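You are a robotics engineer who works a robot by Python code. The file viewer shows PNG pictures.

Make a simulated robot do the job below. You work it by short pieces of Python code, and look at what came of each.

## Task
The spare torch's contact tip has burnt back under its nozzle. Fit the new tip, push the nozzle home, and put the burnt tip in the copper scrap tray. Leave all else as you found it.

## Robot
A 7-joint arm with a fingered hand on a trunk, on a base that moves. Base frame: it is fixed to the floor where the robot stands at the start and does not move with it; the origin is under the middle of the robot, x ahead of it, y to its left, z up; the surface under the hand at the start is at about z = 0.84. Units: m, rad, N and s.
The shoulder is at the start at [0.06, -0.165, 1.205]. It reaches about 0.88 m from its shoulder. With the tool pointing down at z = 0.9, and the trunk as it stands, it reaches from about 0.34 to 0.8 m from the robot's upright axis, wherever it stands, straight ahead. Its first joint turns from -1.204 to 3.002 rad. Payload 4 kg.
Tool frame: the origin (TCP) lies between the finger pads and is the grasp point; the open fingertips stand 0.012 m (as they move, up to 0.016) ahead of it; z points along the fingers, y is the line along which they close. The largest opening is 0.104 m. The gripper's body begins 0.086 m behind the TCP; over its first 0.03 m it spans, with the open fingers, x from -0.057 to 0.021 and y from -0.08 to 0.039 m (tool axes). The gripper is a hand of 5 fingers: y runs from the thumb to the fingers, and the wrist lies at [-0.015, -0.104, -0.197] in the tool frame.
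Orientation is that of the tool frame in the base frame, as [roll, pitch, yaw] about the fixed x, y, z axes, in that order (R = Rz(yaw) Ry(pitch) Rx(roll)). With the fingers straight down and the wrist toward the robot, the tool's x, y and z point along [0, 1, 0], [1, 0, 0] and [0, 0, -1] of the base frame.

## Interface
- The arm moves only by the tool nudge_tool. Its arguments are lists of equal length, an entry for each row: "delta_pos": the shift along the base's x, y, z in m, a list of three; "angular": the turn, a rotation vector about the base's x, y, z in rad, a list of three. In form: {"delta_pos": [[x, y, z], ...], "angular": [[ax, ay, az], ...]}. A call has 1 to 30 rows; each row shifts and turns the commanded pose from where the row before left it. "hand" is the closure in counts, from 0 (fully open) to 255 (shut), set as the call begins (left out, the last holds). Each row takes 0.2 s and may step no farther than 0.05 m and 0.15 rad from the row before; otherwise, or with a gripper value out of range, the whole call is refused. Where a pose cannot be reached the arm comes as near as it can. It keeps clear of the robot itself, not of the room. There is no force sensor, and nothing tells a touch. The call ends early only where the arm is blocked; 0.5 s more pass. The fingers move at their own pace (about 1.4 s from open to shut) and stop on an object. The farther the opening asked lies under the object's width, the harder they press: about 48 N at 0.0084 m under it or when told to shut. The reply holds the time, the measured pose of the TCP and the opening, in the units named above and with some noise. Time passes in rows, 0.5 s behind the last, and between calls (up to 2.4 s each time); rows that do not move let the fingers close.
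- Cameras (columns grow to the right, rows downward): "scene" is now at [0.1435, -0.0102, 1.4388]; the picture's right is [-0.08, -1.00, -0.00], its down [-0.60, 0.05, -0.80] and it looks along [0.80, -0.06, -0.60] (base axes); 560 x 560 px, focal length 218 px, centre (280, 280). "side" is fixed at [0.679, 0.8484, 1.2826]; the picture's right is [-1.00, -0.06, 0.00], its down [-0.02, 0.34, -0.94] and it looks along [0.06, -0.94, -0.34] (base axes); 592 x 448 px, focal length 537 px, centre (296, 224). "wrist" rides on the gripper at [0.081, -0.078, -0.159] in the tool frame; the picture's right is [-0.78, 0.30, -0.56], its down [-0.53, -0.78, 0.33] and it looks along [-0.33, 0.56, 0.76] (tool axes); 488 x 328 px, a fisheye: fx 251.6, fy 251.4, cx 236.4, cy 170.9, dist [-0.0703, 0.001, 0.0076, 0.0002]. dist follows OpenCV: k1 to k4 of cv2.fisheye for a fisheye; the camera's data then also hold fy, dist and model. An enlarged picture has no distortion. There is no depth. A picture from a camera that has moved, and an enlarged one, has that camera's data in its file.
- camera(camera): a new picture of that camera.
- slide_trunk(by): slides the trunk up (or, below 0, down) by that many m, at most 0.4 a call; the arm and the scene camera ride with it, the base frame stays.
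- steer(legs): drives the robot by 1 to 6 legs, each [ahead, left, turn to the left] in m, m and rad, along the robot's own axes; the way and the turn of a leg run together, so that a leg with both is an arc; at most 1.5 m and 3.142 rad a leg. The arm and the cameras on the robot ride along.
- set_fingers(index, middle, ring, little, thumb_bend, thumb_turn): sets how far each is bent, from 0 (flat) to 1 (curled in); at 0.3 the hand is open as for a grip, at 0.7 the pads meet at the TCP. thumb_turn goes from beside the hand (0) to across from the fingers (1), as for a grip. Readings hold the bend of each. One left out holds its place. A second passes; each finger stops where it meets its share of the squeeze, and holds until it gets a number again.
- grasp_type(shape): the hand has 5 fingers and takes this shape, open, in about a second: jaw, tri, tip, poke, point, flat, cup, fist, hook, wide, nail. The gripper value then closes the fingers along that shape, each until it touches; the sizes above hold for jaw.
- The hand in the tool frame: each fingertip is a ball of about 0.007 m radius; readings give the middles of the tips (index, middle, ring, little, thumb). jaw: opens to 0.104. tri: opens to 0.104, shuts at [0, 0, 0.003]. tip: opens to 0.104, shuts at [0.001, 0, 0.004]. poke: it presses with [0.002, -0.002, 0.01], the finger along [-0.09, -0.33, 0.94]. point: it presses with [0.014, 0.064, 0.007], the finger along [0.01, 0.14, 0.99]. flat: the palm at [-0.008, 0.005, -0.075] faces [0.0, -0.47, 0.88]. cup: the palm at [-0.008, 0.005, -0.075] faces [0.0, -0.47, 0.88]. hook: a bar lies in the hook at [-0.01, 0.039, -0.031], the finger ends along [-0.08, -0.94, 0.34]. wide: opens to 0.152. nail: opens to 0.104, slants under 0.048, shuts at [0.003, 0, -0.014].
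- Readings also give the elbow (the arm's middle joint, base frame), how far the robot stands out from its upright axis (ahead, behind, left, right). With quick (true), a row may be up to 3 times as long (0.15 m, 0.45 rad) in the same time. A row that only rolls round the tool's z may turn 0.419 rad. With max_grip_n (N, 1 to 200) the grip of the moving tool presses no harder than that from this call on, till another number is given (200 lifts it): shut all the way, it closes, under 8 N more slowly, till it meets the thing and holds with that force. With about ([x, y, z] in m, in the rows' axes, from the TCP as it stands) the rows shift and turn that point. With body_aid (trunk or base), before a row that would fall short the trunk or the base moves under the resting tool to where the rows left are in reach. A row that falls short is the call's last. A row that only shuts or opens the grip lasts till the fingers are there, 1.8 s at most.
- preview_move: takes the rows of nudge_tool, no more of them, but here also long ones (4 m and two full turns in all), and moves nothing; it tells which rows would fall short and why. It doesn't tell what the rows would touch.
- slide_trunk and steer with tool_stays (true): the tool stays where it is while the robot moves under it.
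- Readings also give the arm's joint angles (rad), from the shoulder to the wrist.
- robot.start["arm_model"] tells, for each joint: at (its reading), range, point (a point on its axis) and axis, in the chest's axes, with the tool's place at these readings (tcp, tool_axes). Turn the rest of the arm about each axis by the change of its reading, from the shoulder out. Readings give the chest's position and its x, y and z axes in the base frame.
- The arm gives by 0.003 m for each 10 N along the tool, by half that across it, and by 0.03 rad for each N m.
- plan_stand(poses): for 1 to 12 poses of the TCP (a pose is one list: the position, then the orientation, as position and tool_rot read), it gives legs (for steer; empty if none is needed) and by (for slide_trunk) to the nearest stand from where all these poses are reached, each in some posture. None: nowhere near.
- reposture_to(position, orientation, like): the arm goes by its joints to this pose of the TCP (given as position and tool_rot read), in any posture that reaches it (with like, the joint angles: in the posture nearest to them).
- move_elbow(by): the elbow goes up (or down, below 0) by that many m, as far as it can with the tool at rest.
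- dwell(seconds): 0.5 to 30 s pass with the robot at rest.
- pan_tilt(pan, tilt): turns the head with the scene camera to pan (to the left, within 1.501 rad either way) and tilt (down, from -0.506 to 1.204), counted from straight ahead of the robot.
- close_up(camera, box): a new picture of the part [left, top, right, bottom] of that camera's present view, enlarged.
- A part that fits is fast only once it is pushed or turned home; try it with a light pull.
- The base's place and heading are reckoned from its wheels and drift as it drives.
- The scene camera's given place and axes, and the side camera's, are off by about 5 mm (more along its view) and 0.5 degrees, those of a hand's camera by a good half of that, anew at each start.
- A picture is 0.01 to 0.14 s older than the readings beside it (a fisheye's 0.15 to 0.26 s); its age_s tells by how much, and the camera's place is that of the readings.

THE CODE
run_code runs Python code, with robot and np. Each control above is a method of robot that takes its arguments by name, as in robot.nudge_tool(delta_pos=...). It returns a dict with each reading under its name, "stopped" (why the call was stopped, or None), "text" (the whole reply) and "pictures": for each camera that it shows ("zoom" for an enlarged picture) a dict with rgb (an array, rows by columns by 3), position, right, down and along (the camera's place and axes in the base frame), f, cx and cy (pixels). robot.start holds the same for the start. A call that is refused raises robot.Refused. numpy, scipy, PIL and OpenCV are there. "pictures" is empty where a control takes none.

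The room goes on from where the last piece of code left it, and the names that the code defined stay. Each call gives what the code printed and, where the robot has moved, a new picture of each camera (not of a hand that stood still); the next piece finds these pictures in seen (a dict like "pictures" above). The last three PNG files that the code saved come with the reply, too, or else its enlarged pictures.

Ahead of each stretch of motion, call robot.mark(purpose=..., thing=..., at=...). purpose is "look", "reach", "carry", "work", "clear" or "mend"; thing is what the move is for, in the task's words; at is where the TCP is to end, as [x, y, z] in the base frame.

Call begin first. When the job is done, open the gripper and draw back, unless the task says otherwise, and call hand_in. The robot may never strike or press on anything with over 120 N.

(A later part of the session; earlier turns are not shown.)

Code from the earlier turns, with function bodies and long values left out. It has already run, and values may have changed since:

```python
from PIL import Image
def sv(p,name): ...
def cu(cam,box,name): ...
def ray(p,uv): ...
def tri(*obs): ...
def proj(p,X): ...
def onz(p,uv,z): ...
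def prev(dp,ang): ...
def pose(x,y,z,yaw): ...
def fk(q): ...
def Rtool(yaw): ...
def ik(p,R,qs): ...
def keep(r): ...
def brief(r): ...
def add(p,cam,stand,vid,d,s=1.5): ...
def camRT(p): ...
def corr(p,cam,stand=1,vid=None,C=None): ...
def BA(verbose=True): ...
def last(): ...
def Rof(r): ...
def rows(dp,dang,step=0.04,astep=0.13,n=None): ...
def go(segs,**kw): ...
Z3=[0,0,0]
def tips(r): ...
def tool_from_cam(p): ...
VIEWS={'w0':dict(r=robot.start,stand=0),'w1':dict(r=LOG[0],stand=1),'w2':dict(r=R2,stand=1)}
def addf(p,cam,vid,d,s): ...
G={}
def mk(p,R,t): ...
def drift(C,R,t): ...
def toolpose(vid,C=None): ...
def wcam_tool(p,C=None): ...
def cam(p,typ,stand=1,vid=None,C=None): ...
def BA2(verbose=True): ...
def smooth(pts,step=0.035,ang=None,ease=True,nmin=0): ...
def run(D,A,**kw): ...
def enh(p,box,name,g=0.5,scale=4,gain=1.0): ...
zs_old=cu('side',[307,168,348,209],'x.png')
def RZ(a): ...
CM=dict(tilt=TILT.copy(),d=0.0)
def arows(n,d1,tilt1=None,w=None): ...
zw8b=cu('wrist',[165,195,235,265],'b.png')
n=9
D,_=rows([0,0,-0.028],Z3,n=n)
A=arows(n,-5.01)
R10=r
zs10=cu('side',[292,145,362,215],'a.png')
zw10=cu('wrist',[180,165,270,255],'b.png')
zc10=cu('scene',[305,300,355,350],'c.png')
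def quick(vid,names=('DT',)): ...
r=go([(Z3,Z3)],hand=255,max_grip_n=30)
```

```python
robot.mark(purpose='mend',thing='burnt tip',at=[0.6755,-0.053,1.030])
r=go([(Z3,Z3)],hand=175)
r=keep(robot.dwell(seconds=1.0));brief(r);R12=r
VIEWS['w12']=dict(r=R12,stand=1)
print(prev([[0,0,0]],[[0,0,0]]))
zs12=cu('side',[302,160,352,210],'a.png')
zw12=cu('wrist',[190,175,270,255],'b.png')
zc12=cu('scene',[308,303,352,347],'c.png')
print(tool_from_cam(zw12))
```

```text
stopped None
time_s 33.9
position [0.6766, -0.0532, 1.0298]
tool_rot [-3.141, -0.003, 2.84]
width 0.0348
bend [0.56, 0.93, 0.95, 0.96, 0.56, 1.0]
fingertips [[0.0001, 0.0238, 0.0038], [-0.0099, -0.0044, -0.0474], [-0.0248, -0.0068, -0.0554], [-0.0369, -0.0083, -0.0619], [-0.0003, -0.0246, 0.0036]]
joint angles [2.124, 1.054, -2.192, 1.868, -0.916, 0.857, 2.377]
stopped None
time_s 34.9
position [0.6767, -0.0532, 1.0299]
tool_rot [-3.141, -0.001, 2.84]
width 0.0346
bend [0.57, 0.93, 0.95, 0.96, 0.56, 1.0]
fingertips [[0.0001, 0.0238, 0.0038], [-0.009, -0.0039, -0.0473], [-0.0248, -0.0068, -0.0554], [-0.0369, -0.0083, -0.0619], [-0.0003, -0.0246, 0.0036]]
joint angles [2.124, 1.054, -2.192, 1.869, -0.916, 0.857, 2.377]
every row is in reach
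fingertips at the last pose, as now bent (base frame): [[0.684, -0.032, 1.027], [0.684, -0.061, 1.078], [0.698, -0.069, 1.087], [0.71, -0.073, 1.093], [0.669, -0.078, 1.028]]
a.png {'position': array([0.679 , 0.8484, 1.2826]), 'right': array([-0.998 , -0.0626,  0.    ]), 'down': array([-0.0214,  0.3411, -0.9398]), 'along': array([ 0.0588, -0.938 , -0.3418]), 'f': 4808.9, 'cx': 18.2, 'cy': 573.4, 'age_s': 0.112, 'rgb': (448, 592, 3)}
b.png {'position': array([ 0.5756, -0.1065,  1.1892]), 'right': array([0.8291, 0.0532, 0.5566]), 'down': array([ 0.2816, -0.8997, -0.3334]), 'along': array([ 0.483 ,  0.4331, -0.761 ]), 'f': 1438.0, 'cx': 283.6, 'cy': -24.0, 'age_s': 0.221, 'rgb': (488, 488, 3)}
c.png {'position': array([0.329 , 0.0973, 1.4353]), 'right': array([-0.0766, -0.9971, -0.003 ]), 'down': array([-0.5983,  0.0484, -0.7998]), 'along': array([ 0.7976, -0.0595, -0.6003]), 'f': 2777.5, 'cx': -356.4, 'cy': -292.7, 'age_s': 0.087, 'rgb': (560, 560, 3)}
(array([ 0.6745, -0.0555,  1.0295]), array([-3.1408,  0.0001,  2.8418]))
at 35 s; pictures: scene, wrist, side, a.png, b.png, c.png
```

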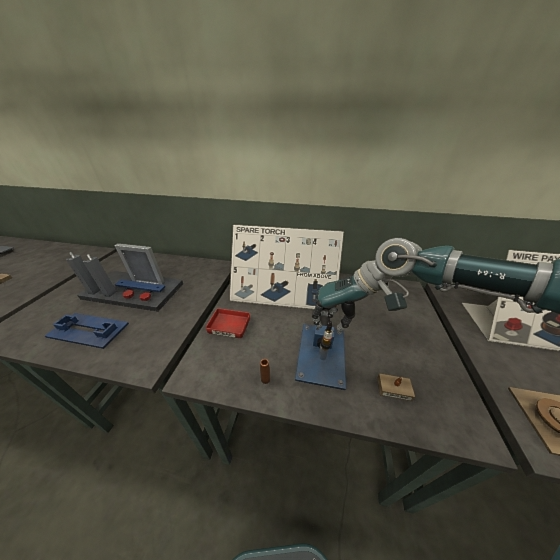

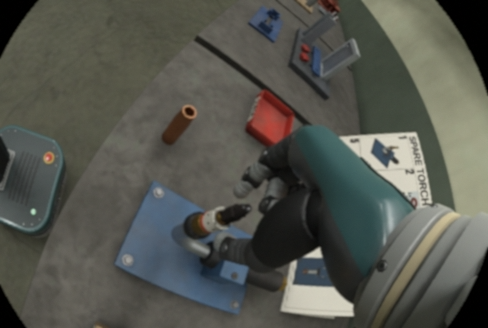

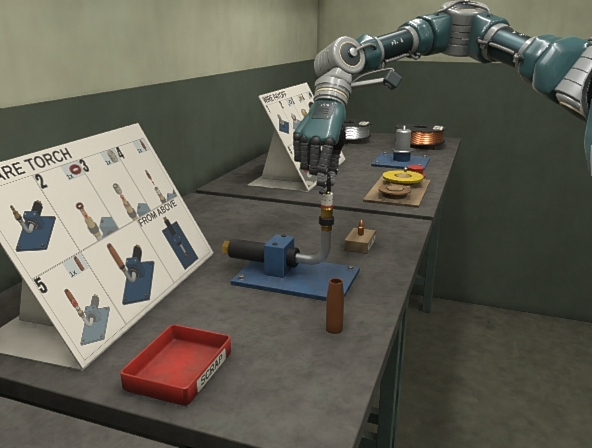

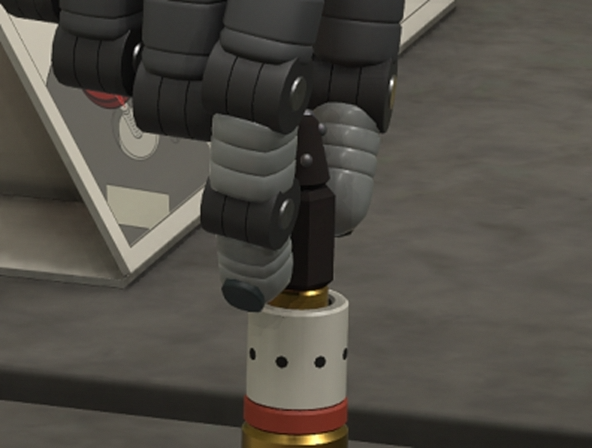

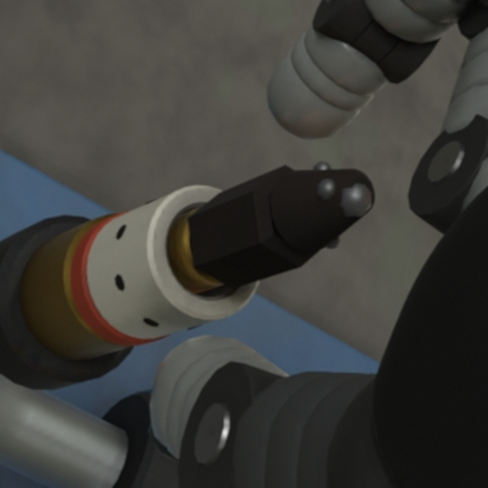

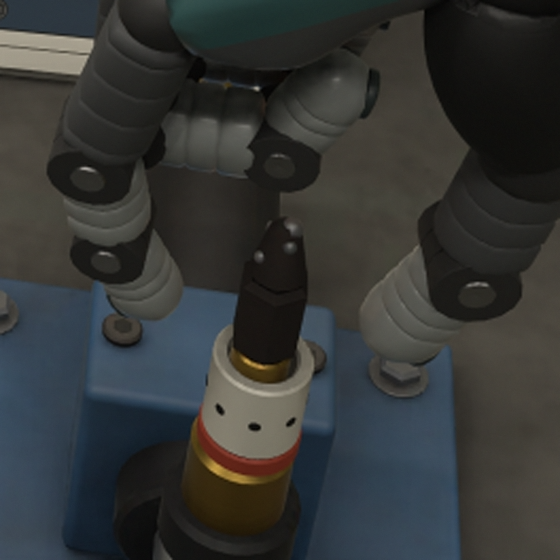

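```python
import cv2
add(zw12,'wrist',1,'w12',dict(DT=(202,253)),2)
add(zc12,'scene',1,'c12',dict(DT=(263,359),C1=(121,329)),2)
add(zs12,'side',0,'s',dict(DT=(298.5,303)),2)
addf(zw12,'wrist','w12',{0:(309,96)},2.5)
addf(zs12,'side','w12',{4:(333,199),0:(255,275)},3)
addf(zc12,'scene','w12',{0:(146,286),4:(396,325)},4)
P=quick('w12')
def draw(c,polys,name,sc=2,g=0.7,crop=None):
    im=(np.clip(np.asarray(c['rgb'])/255*1.3,0,1)**g*255).astype(np.uint8)
    im=cv2.resize(im,None,fx=sc,fy=sc,interpolation=cv2.INTER_CUBIC)
    for X,col in polys:
        uv=np.array([proj(c,x) for x in X])*sc
        cv2.polylines(im,[np.round((uv-0.5)*16).astype(np.int32)],False,col,1,cv2.LINE_AA,4)
    if crop is not None: im=im[crop[1]*sc:crop[3]*sc,crop[0]*sc:crop[2]*sc]
    Image.fromarray(im).save(name)
def basis(a):
    a=np.array(a,float);a/=np.linalg.norm(a);e1=np.array([1.,0,0]) if abs(a[0])<0.9 else np.array([0,1.,0])
    e1=e1-a*(e1@a);e1/=np.linalg.norm(e1);return a,e1,np.cross(a,e1)
def circ(X,r,a=(0,0,1),n=48,ph=0):
    a,e1,e2=basis(a);t=np.linspace(0,2*np.pi,n+1)+ph
    return np.array(X)+r*(np.outer(np.cos(t),e1)+np.outer(np.sin(t),e2))
def ball(c,X,r=0.007): return circ(X,r,X-c['position'])
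def fingers(c,vid,idx=(0,4),r=0.007):
    R,t=toolpose(vid);return [(ball(c,t+R@np.array(VIEWS[vid]['r']['fingertips'][i]),r),(0,255,0)) for i in idx]
def hexm(B,a,ph,col=(255,255,0)):
    a=np.array(a,float)/np.linalg.norm(a);B=np.array(B)
    h0=circ(B+a*0.0012,0.00693,a,6,ph);h1=circ(B+a*0.0178,0.00693,a,6,ph)
    return [(h0,col),(h1,col)]+[([x,y],col) for x,y in zip(h0,h1)]+[(circ(B+a*0.0345,0.002,a),col)]
DT=P['DT']
for nm,c in(('a.png',cam(zs12,'side')),('b.png',cam(zw12,'wrist',1,'w12')),('c.png',cam(zc12,'scene',1,'c12'))):
    draw(c,fingers(c,'w12')+[(circ(DT,0.0097),(255,0,0))]+hexm(DT+[0,0,0.0035],[0,0,1],np.radians(43)),nm)
```

```text
w12 corr [ 0.0009  0.0003 -0.     -0.0005  0.0001 -0.0001] tool [ 0.6776 -0.0529  1.0299]
DT [ 0.6761 -0.0533  1.0126] in tool [ 0.0012 -0.0007  0.0173] base off [-0.0014 -0.0004 -0.0173]
at 35 s; pictures: a.png, b.png, c.png
```

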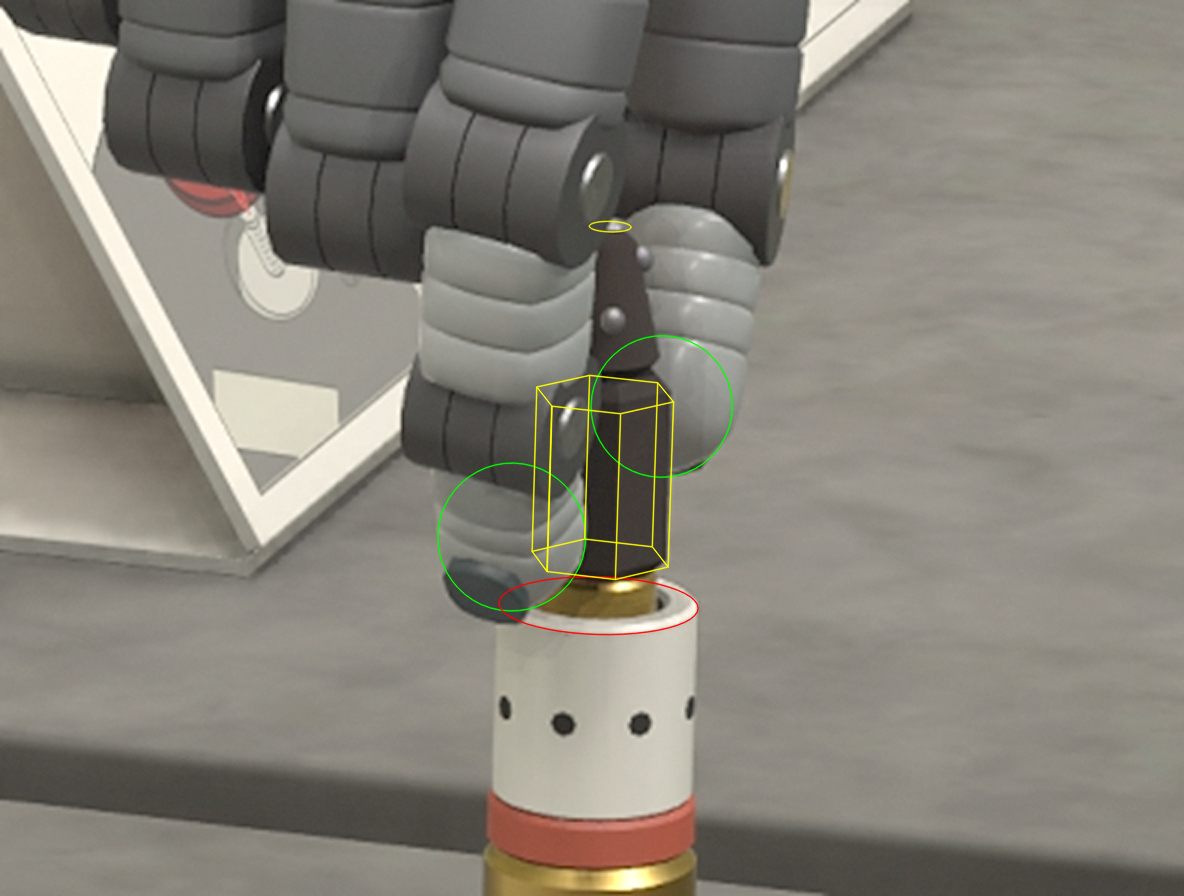

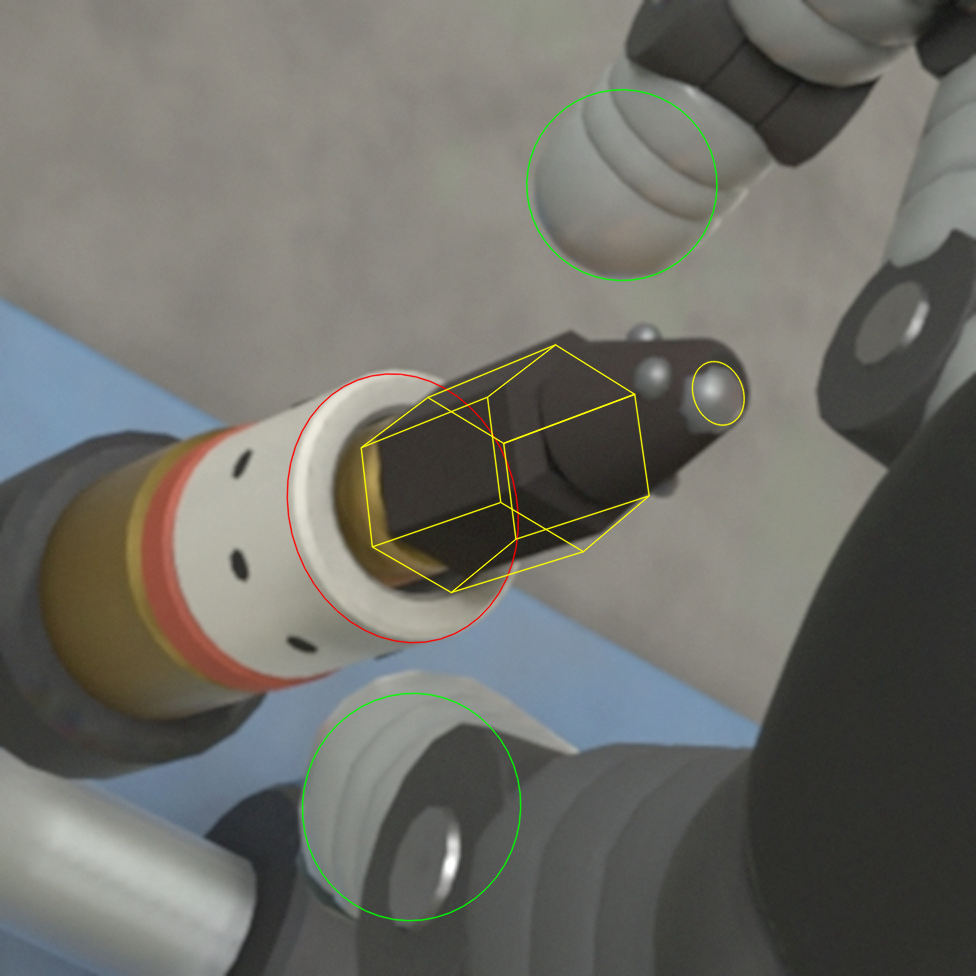

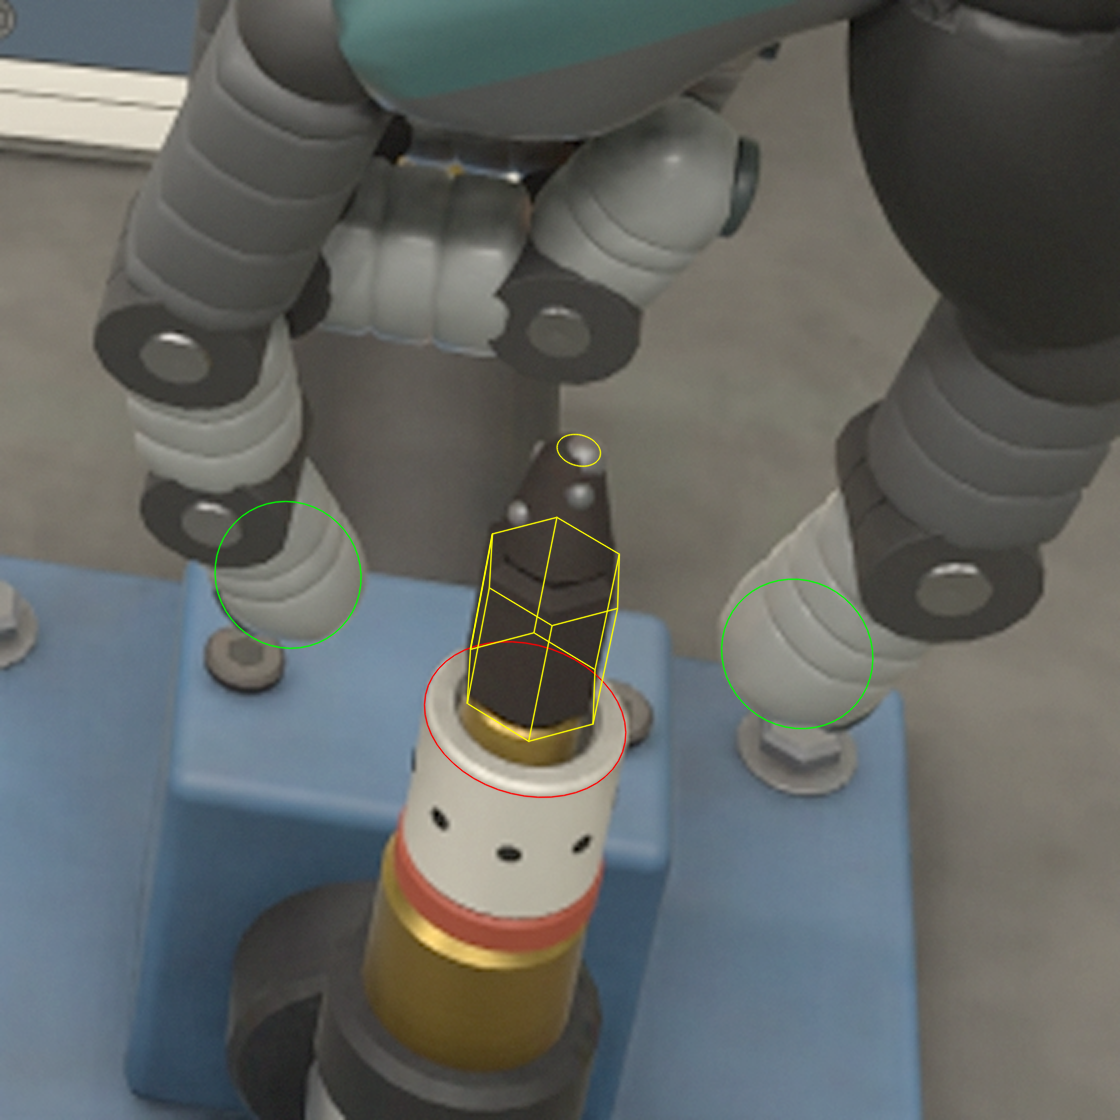

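```python
def look(vid,r,sbox=[302,160,352,210],wbox=[190,175,270,255],cbox=[308,303,352,347]):
    VIEWS[vid]=dict(r=r,stand=1)
    return cu2('side',sbox),cu2('wrist',wbox),cu2('scene',cbox)
def cu2(c,box): return robot.close_up(camera=c,box=[float(b) for b in box])['pictures']['zoom']
r=run([[-0.0021,0.0007,0],Z3,Z3,Z3],[Z3]*4);R13=r
zs,zw,zc=look('w13',r)
G['views']['w13']=G['views']['w12'].copy()
for nm,c in(('a.png',cam(zs,'side')),('b.png',cam(zw,'wrist',1,'w13'))):
    draw(c,fingers(c,'w13')+[(circ(DT,0.0097),(255,0,0))]+hexm(DT+[0,0,0.004],[0,0,1],np.radians(43)),nm)
R,t=toolpose('w13');print(R.T@(DT-t))
```

```text
stopped None
time_s 35.8
position [0.6744, -0.0532, 1.0297]
tool_rot [-3.141, -0.001, 2.84]
width 0.0346
bend [0.57, 0.93, 0.95, 0.96, 0.56, 1.0]
fingertips [[0.0001, 0.0238, 0.0038], [-0.009, -0.0039, -0.0473], [-0.0248, -0.0068, -0.0554], [-0.0369, -0.0083, -0.0619], [-0.0003, -0.0246, 0.0036]]
joint angles [2.128, 1.061, -2.196, 1.88, -0.923, 0.855, 2.384]
[-0.001  -0.0001  0.0171]
at 36 s; pictures: scene, wrist, side, a.png, b.png
```

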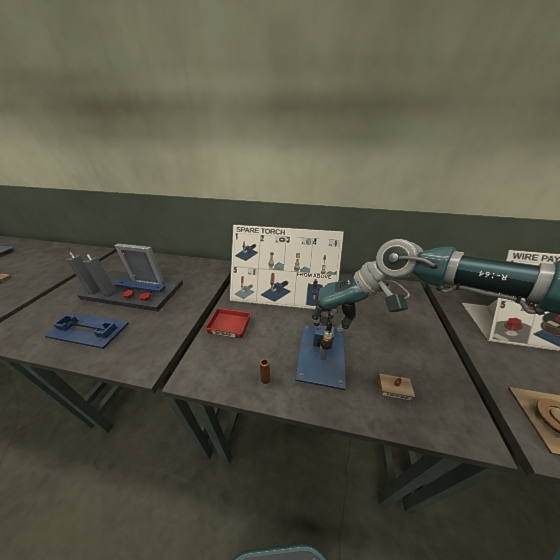

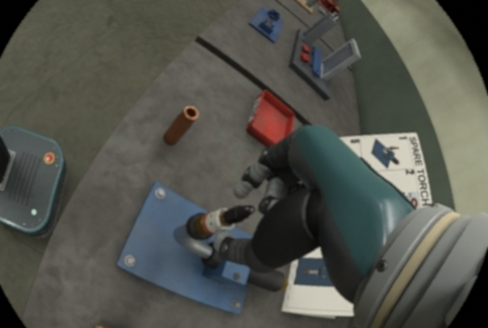

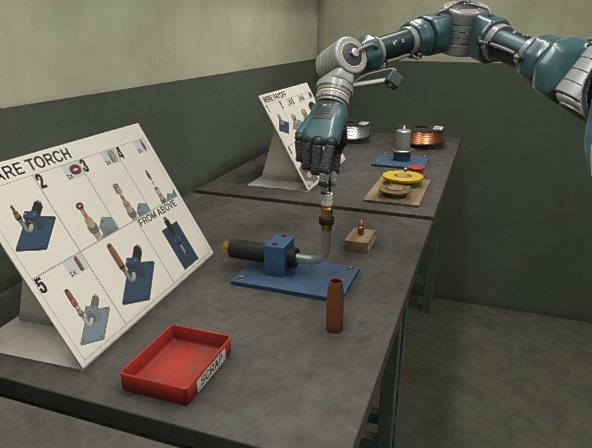

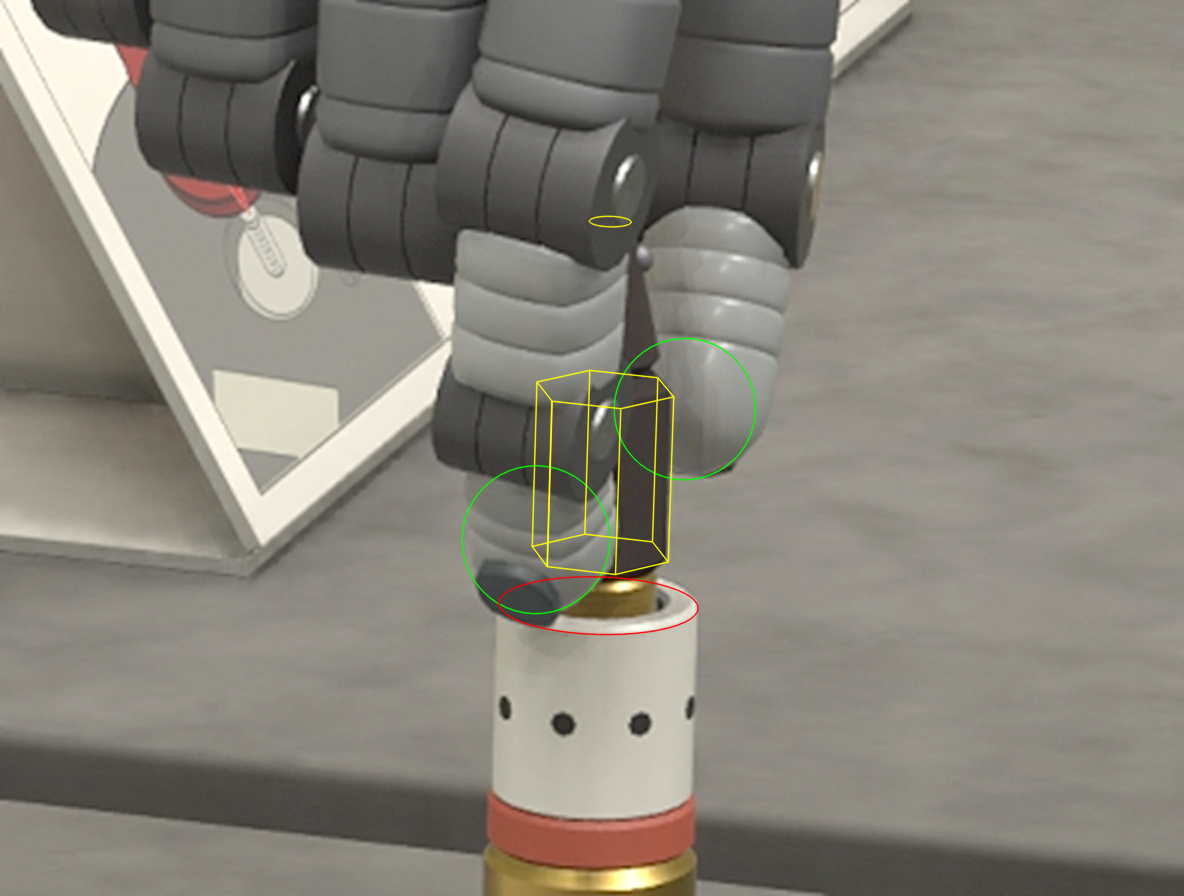

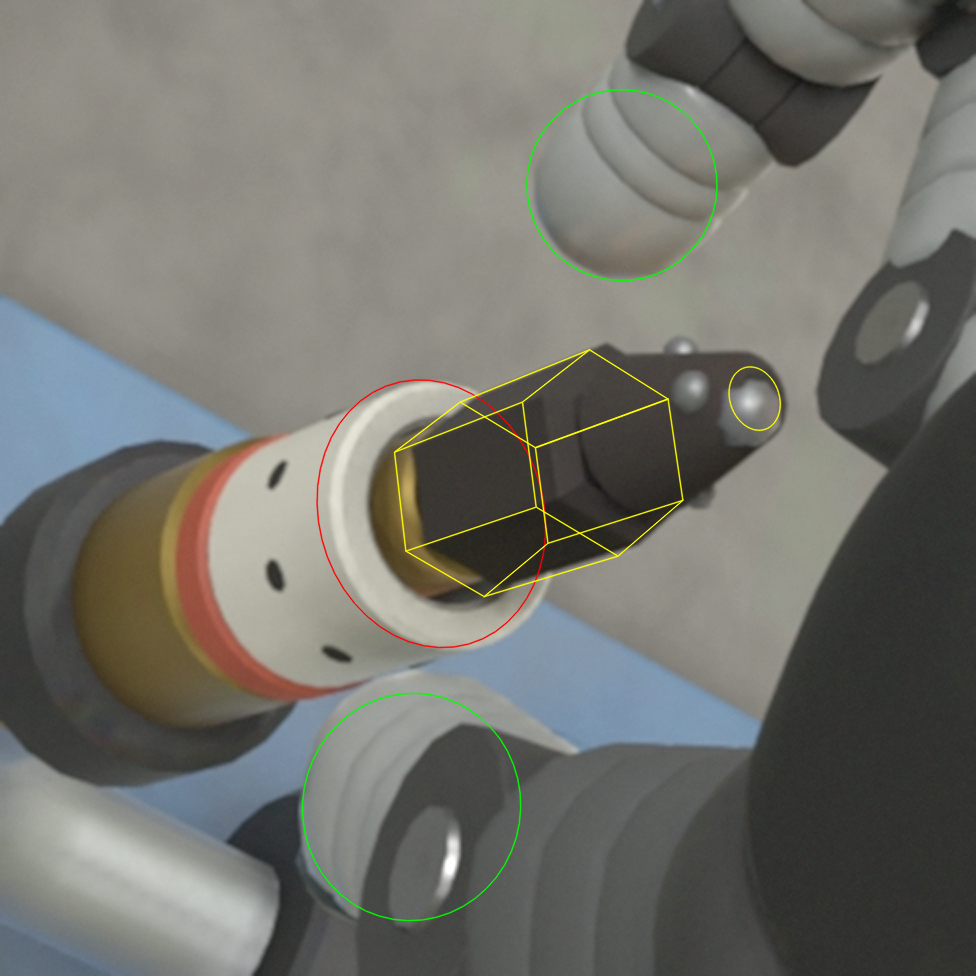

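```python
robot.mark(purpose='reach',thing='burnt tip',at=[0.6745,-0.053,1.030])
r=run([Z3],[Z3],hand=255,max_grip_n=18);R14=r
zs,zw,zc=look('w14',r)
sv(zw,'a.png');sv(zc,'b.png')
```

```text
stopped None
time_s 37.8
position [0.6722, -0.052, 1.0295]
tool_rot [-3.141, -0.003, 2.84]
width 0.0053
bend [0.69, 0.97, 0.99, 1.0, 0.67, 1.0]
fingertips [[0.0054, 0.0081, 0.0034], [-0.0098, -0.0038, -0.0534], [-0.0248, -0.0067, -0.0611], [-0.0359, -0.0078, -0.0673], [0.0008, -0.0099, 0.0024]]
joint angles [2.128, 1.063, -2.196, 1.881, -0.922, 0.855, 2.382]
at 38 s; pictures: scene, wrist, side, a.png, b.png
```

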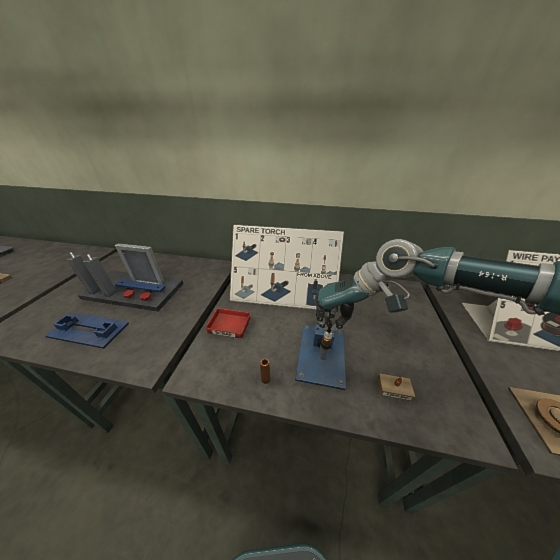

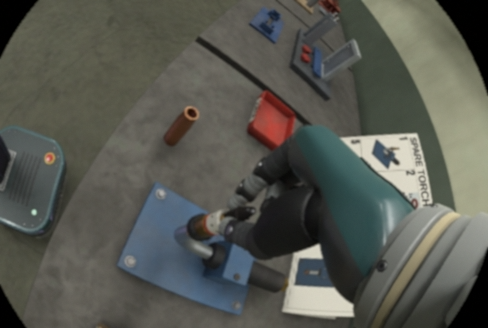

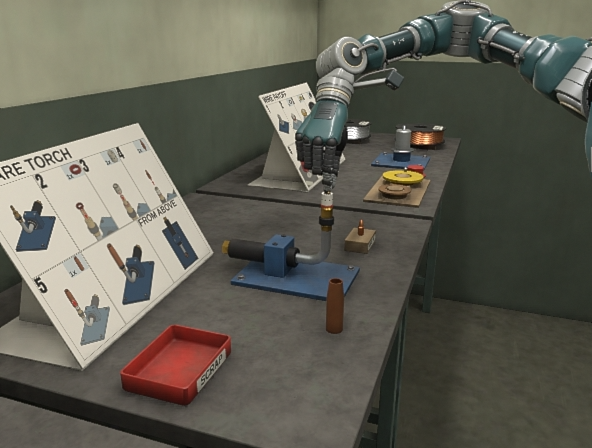

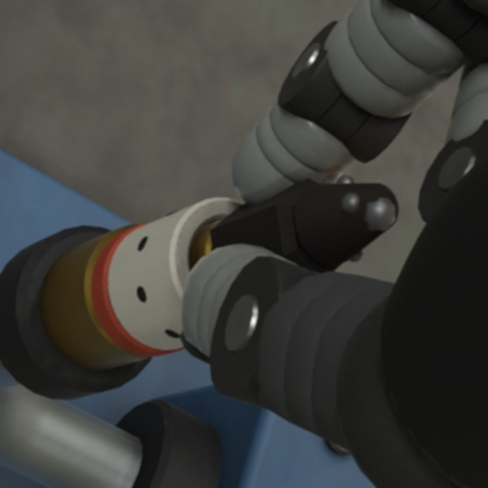

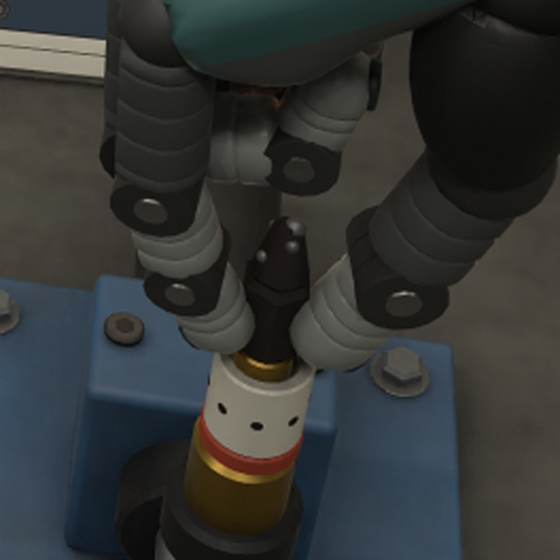

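```python
robot.mark(purpose='mend',thing='burnt tip',at=[0.6755,-0.055,1.030])
r=run([Z3]*2+[[0,0,0.018],[0,0,0.020]],[Z3]*4,hand=150)
r=keep(robot.grasp_type(shape='tri'))
r=run([[0.0008,-0.0023,-0.012],[0,0,-0.014],[0,0,-0.009],[0,0,-0.003],Z3,Z3,Z3],[Z3]*7,hand=172);R15=r
zs15,zw15,zc15=look('w15',r)
G['views']['w15']=G['views']['w12'].copy()
for nm,c in(('a.png',cam(zs15,'side')),('b.png',cam(zw15,'wrist',1,'w15'))):
    draw(c,fingers(c,'w15',(0,1,4))+[(circ(DT,0.0097),(255,0,0))]+hexm(DT+[0,0,0.004],[0,0,1],np.radians(43)),nm)
R,t=toolpose('w15');print(R.T@(DT-t))
```

```text
stopped None
time_s 40.1
position [0.6747, -0.0544, 1.0707]
tool_rot [-3.141, -0.001, 2.84]
width 0.0432
bend [0.53, 0.93, 0.95, 0.96, 0.53, 1.0]
fingertips [[-0.0003, 0.0277, 0.0039], [-0.0091, -0.004, -0.0468], [-0.0257, -0.0074, -0.0541], [-0.0366, -0.0082, -0.0627], [-0.0002, -0.0293, 0.0026]]
joint angles [2.19, 1.061, -2.154, 1.862, -0.89, 0.942, 2.416]
stopped None
time_s 43.1
position [0.6751, -0.0569, 1.0315]
tool_rot [-3.141, -0.001, 2.84]
width 0.0321
bend [0.6, 0.6, 0.96, 0.97, 0.59, 1.0]
fingertips [[0.0081, 0.0203, 0.003], [-0.0081, 0.0206, 0.0028], [-0.0252, -0.0073, -0.0557], [-0.0357, -0.0074, -0.0629], [0.0012, -0.0179, 0.0007]]
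joint angles [2.115, 1.072, -2.176, 1.873, -0.929, 0.873, 2.381]
[0.0008 0.0033 0.0189]
at 43 s; pictures: scene, wrist, side, a.png, b.png
```

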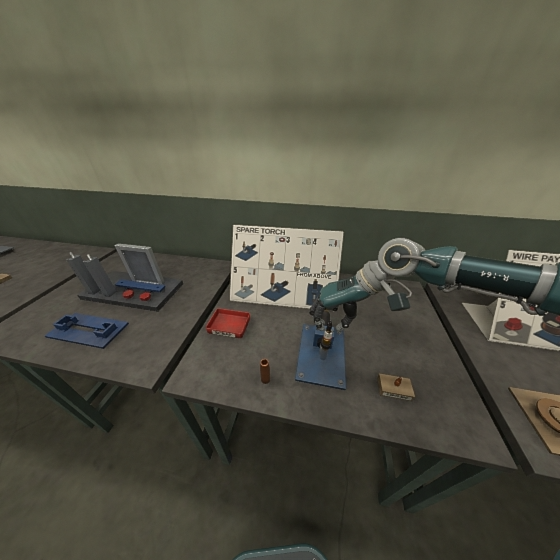

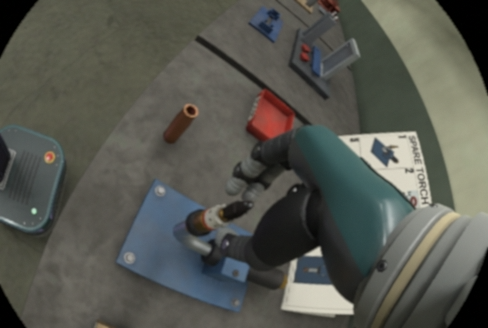

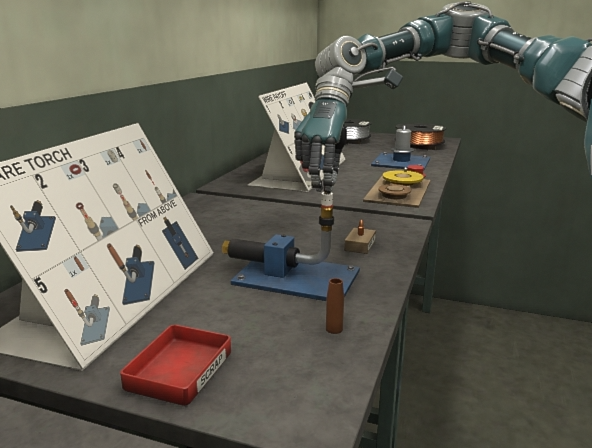

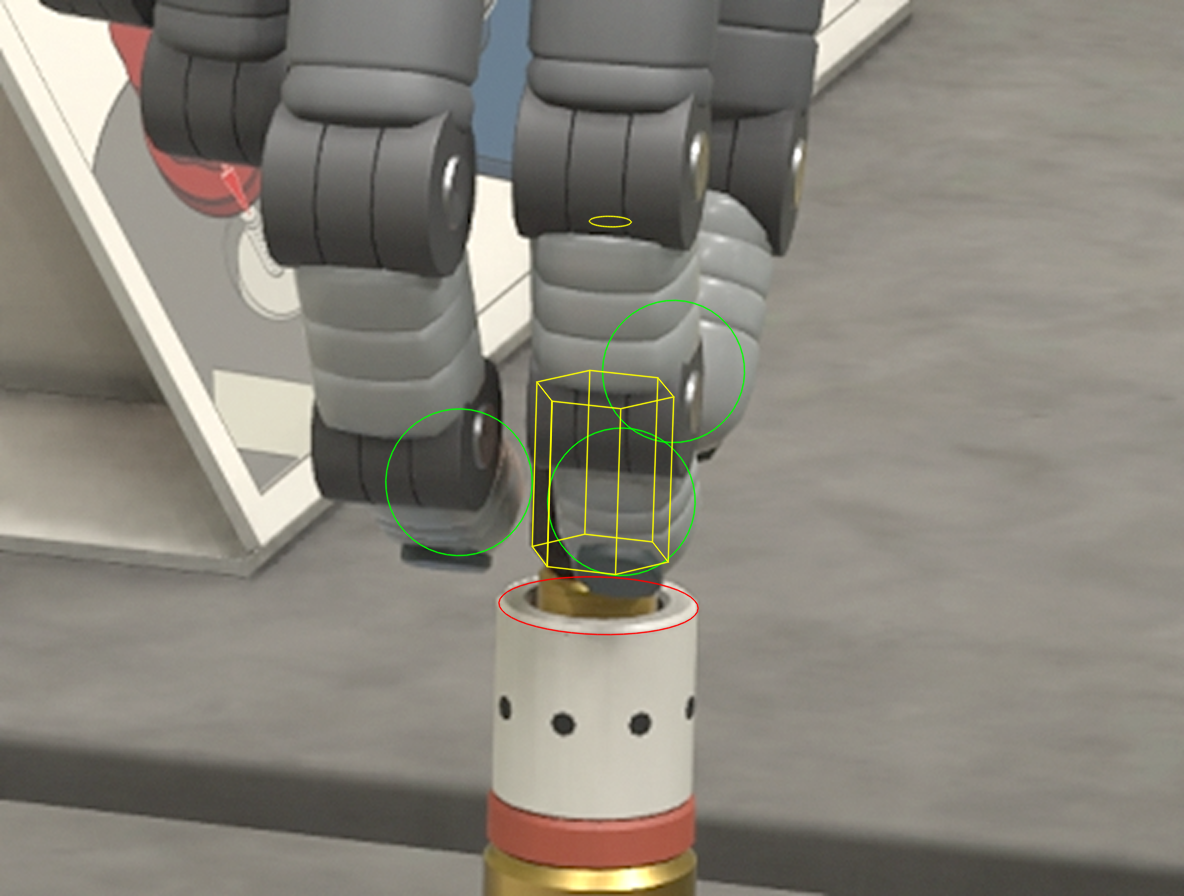

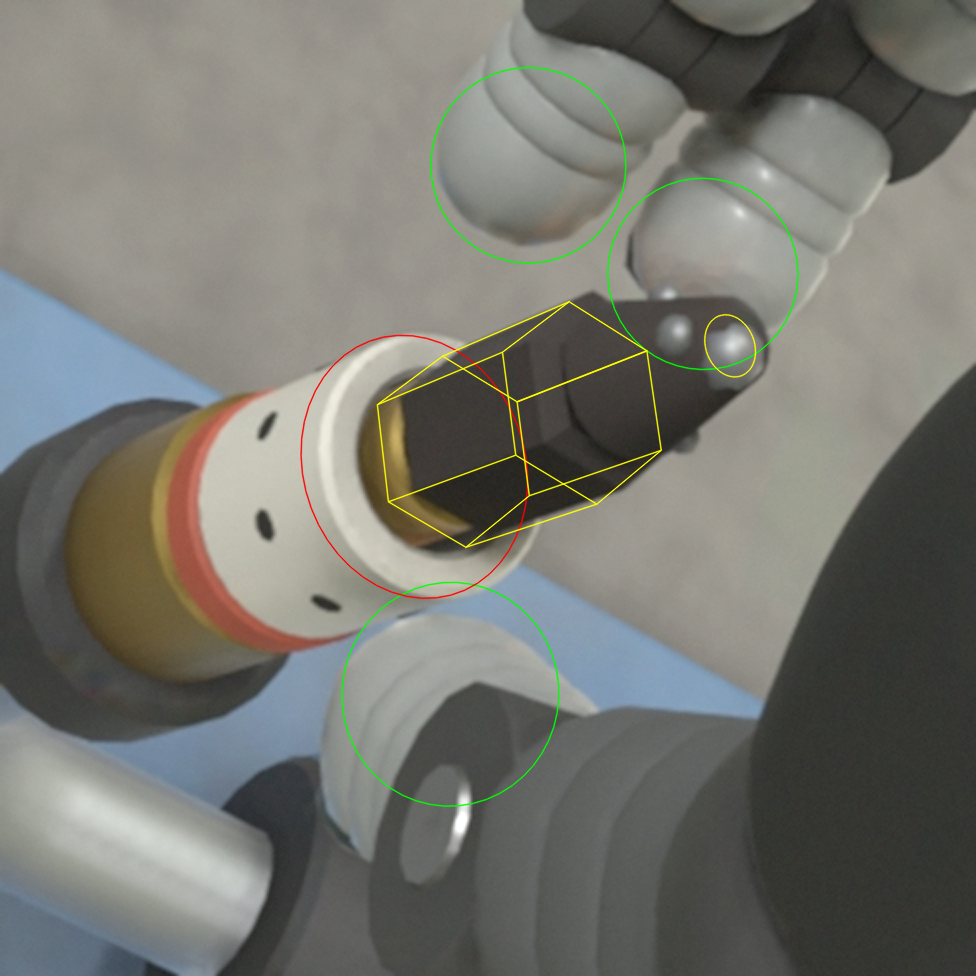

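```python
robot.mark(purpose='reach',thing='burnt tip',at=[0.675,-0.056,1.0295])
r=run([[0,0.0005,-0.002]]+[Z3]*6,[Z3]*7,hand=255,max_grip_n=14);R16=r
zs16,zw16,zc16=look('w16',r)
sv(zw16,'a.png');sv(zc16,'b.png');sv(zs16,'c.png')
```

```text
stopped None
time_s 45.7
position [0.6747, -0.056, 1.028]
tool_rot [-3.141, -0.003, 2.84]
width 0.0039
bend [0.7, 0.68, 1.0, 1.0, 0.67, 1.0]
fingertips [[0.0082, 0.0064, 0.0045], [-0.009, 0.0089, 0.0038], [-0.024, -0.0061, -0.0636], [-0.0371, -0.0061, -0.0702], [0.0008, -0.0092, 0.0023]]
joint angles [2.112, 1.072, -2.176, 1.876, -0.93, 0.866, 2.381]
at 46 s; pictures: scene, wrist, side, a.png, b.png, c.png
```

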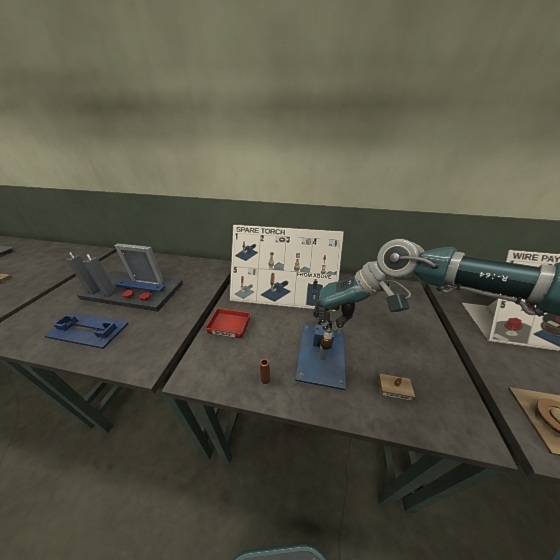

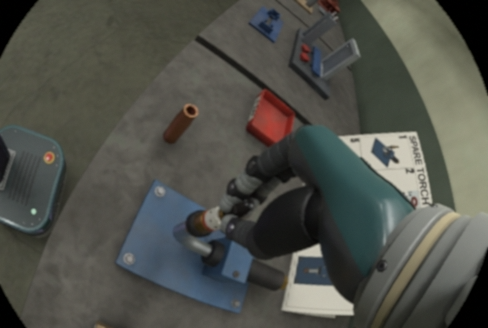

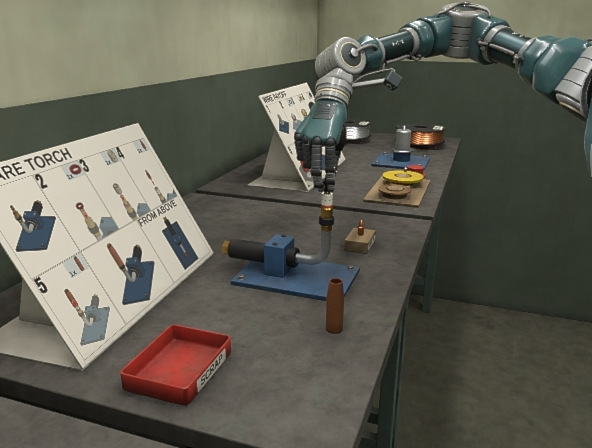

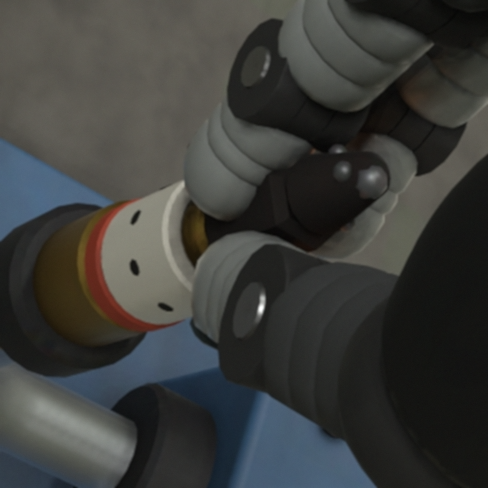

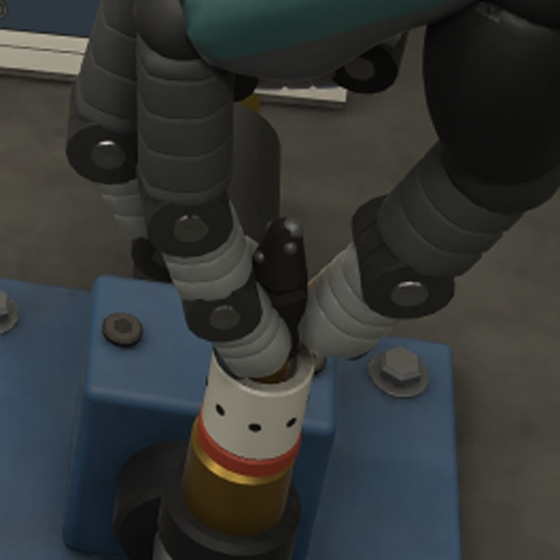

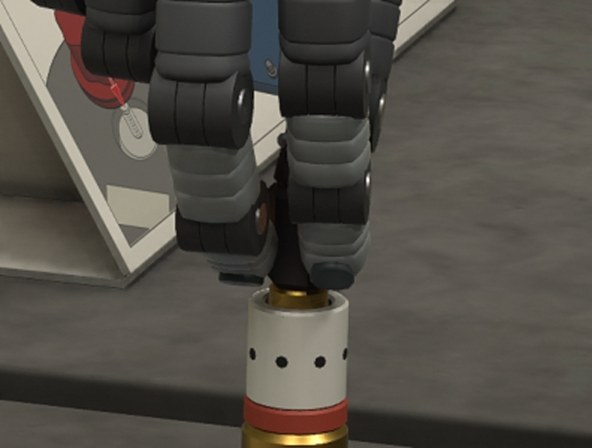

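```python
def centre(r):
    F=np.array(r['fingertips'])[[0,1,4]];A=2*(F[1:,:2]-F[0,:2]);b=(F[1:,:2]**2).sum(1)-(F[0,:2]**2).sum()
    c=np.linalg.solve(A,b);return np.r_[c,F[:,2].mean()],np.linalg.norm(F[0,:2]-c)
c,rad=centre(R16);print(c,rad,np.array(R16['position'])+Rof(R16)@c)
robot.mark(purpose='work',thing='burnt tip',at=[0.676,-0.054,1.030])
n=9
A=arows(n,CM['d']+1.2)
r=run([Z3]*n,A,about=(Rof(R16)@c).tolist());R17=r
c,rad=centre(r);print(c,rad,np.array(r['position'])+Rof(r)@c)
zs17,zw17,zc17=look('w17',r)
sv(zw17,'a.png');sv(zc17,'b.png');sv(zs17,'c.png')
```

```text
[-0.0013  0.0014  0.0035] 0.01076782302589612 [ 0.6763 -0.0551  1.0245]
stopped None
time_s 47.9
position [0.6808, -0.0538, 1.0287]
tool_rot [3.14, 0.002, -2.242]
width 0.0018
bend [0.7, 0.71, 1.0, 1.0, 0.68, 0.99]
fingertips [[0.0089, 0.0065, 0.0038], [-0.0084, 0.0032, 0.0022], [-0.0255, -0.0043, -0.066], [-0.0368, -0.0047, -0.072], [0.0065, -0.0071, 0.0022]]
joint angles [1.876, 0.754, -1.967, 1.443, -0.709, 1.609, 1.262]
[0.001  0.0009 0.0027] 0.009688667989587037 [ 0.6795 -0.054   1.026 ]
at 48 s; pictures: scene, wrist, side, a.png, b.png, c.png
```

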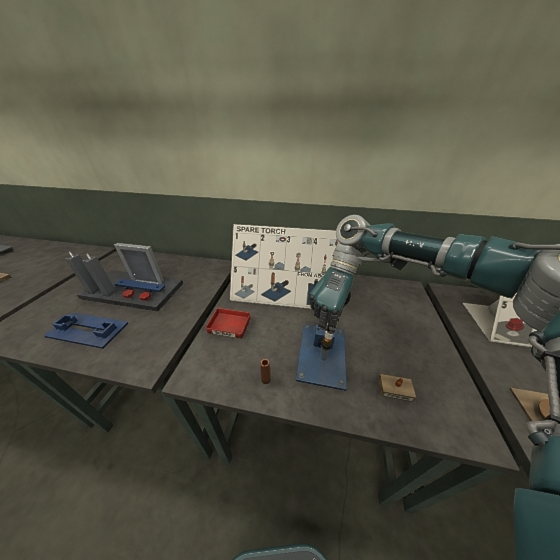

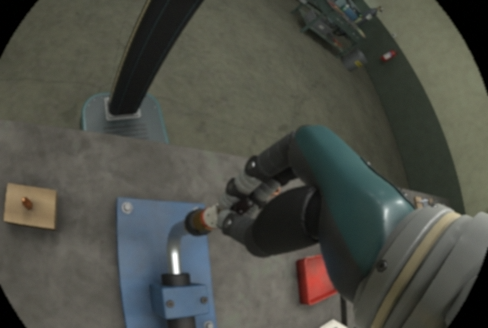

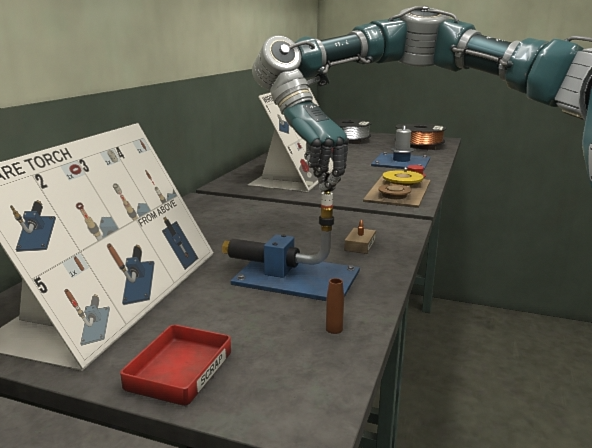

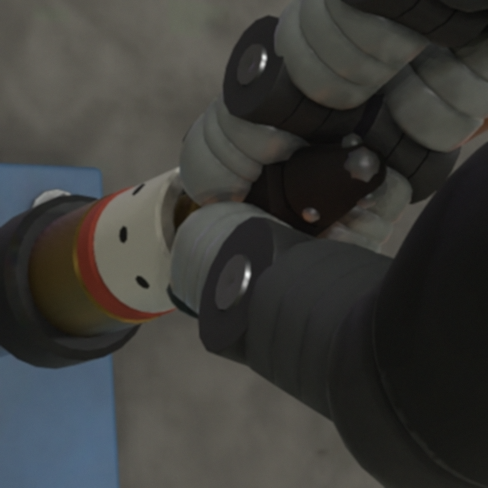

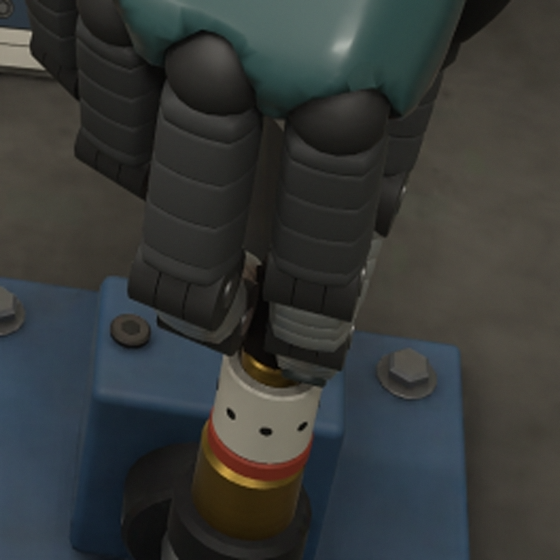

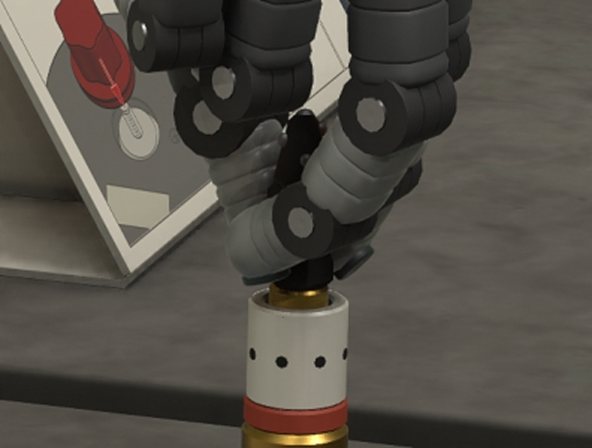

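```python
print(R17['text'])
c_s=cam(zs_old,'side');c_w8=cam(zw8b,'wrist',1,'w8');c_w12=cam(zw12,'wrist',1,'w12');c_c12=cam(zc12,'scene',1,'c12')
def s2(x,y): return (180+x/2,20+y/2)
dA=tri((c_s,s2(245,173)),(c_c12,(259,257)));dB=tri((c_s,s2(284,98)),(c_c12,(290,247)),(c_w12,(326,188)));dC=tri((c_s,s2(188,130)),(c_w8,(330,175)))
DOTS=[]
for d in(dA,dB,dC):
    v=d[0]-np.r_[DT[:2],0];print(d,np.degrees(np.arctan2(v[1],v[0])),np.linalg.norm(v[:2]));DOTS.append(d[0])
z=cu2('wrist',[200,185,260,245]);enh(z,[0,0,488,488],'a.png',0.6,2,1.6)
zb=cu2('wrist',[100,180,230,328]);sv(zb,'b.png');zw17b=zb;zw17z=z
```

```text
time_s: 47.9
position: [0.6808, -0.0538, 1.0287]
tool_rot: [3.14, 0.002, -2.242]
width: 0.0018
shape: tri
bend: [0.7, 0.71, 1.0, 1.0, 0.68, 0.99]
fingertips: [[0.0089, 0.0065, 0.0038], [-0.0084, 0.0032, 0.0022], [-0.0255, -0.0043, -0.066], [-0.0368, -0.0047, -0.072], [0.0065, -0.0071, 0.0022]]
joint angles: [1.876, 0.754, -1.967, 1.443, -0.709, 1.609, 1.262]
elbow: [0.4947, -0.2763, 1.2716]
joints allow a turn about the tool's z of: [1.571, -4.538]
trunk travel left (down, up): [-0.696, 0.214]
robot x, y, heading: [0.1896, 0.1112, 0.001]
stands out: [0.647, 0.24, 0.24, 0.464]
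chest position: [0.1916, 0.1069, 1.2016]
chest axes: [[1.0, -0.0007, -0.0051], [0.0007, 1.0, 0.0019], [0.0051, -0.0019, 1.0]]
head pan, tilt: [-0.075, 0.641]
(array([ 0.6757, -0.0484,  1.0428]), [0.0, 0.0]) 95.08569649069585 0.00489344171016713
(array([ 0.6728, -0.0526,  1.0481]), [0.0002, 0.0003, 0.0002]) 167.83846720354407 0.0033921656059547806
(array([ 0.6801, -0.0514,  1.0456]), [0.0003, 0.0003]) 25.40154371632155 0.0043215548256860465
at 48 s; pictures: a.png, b.png
```

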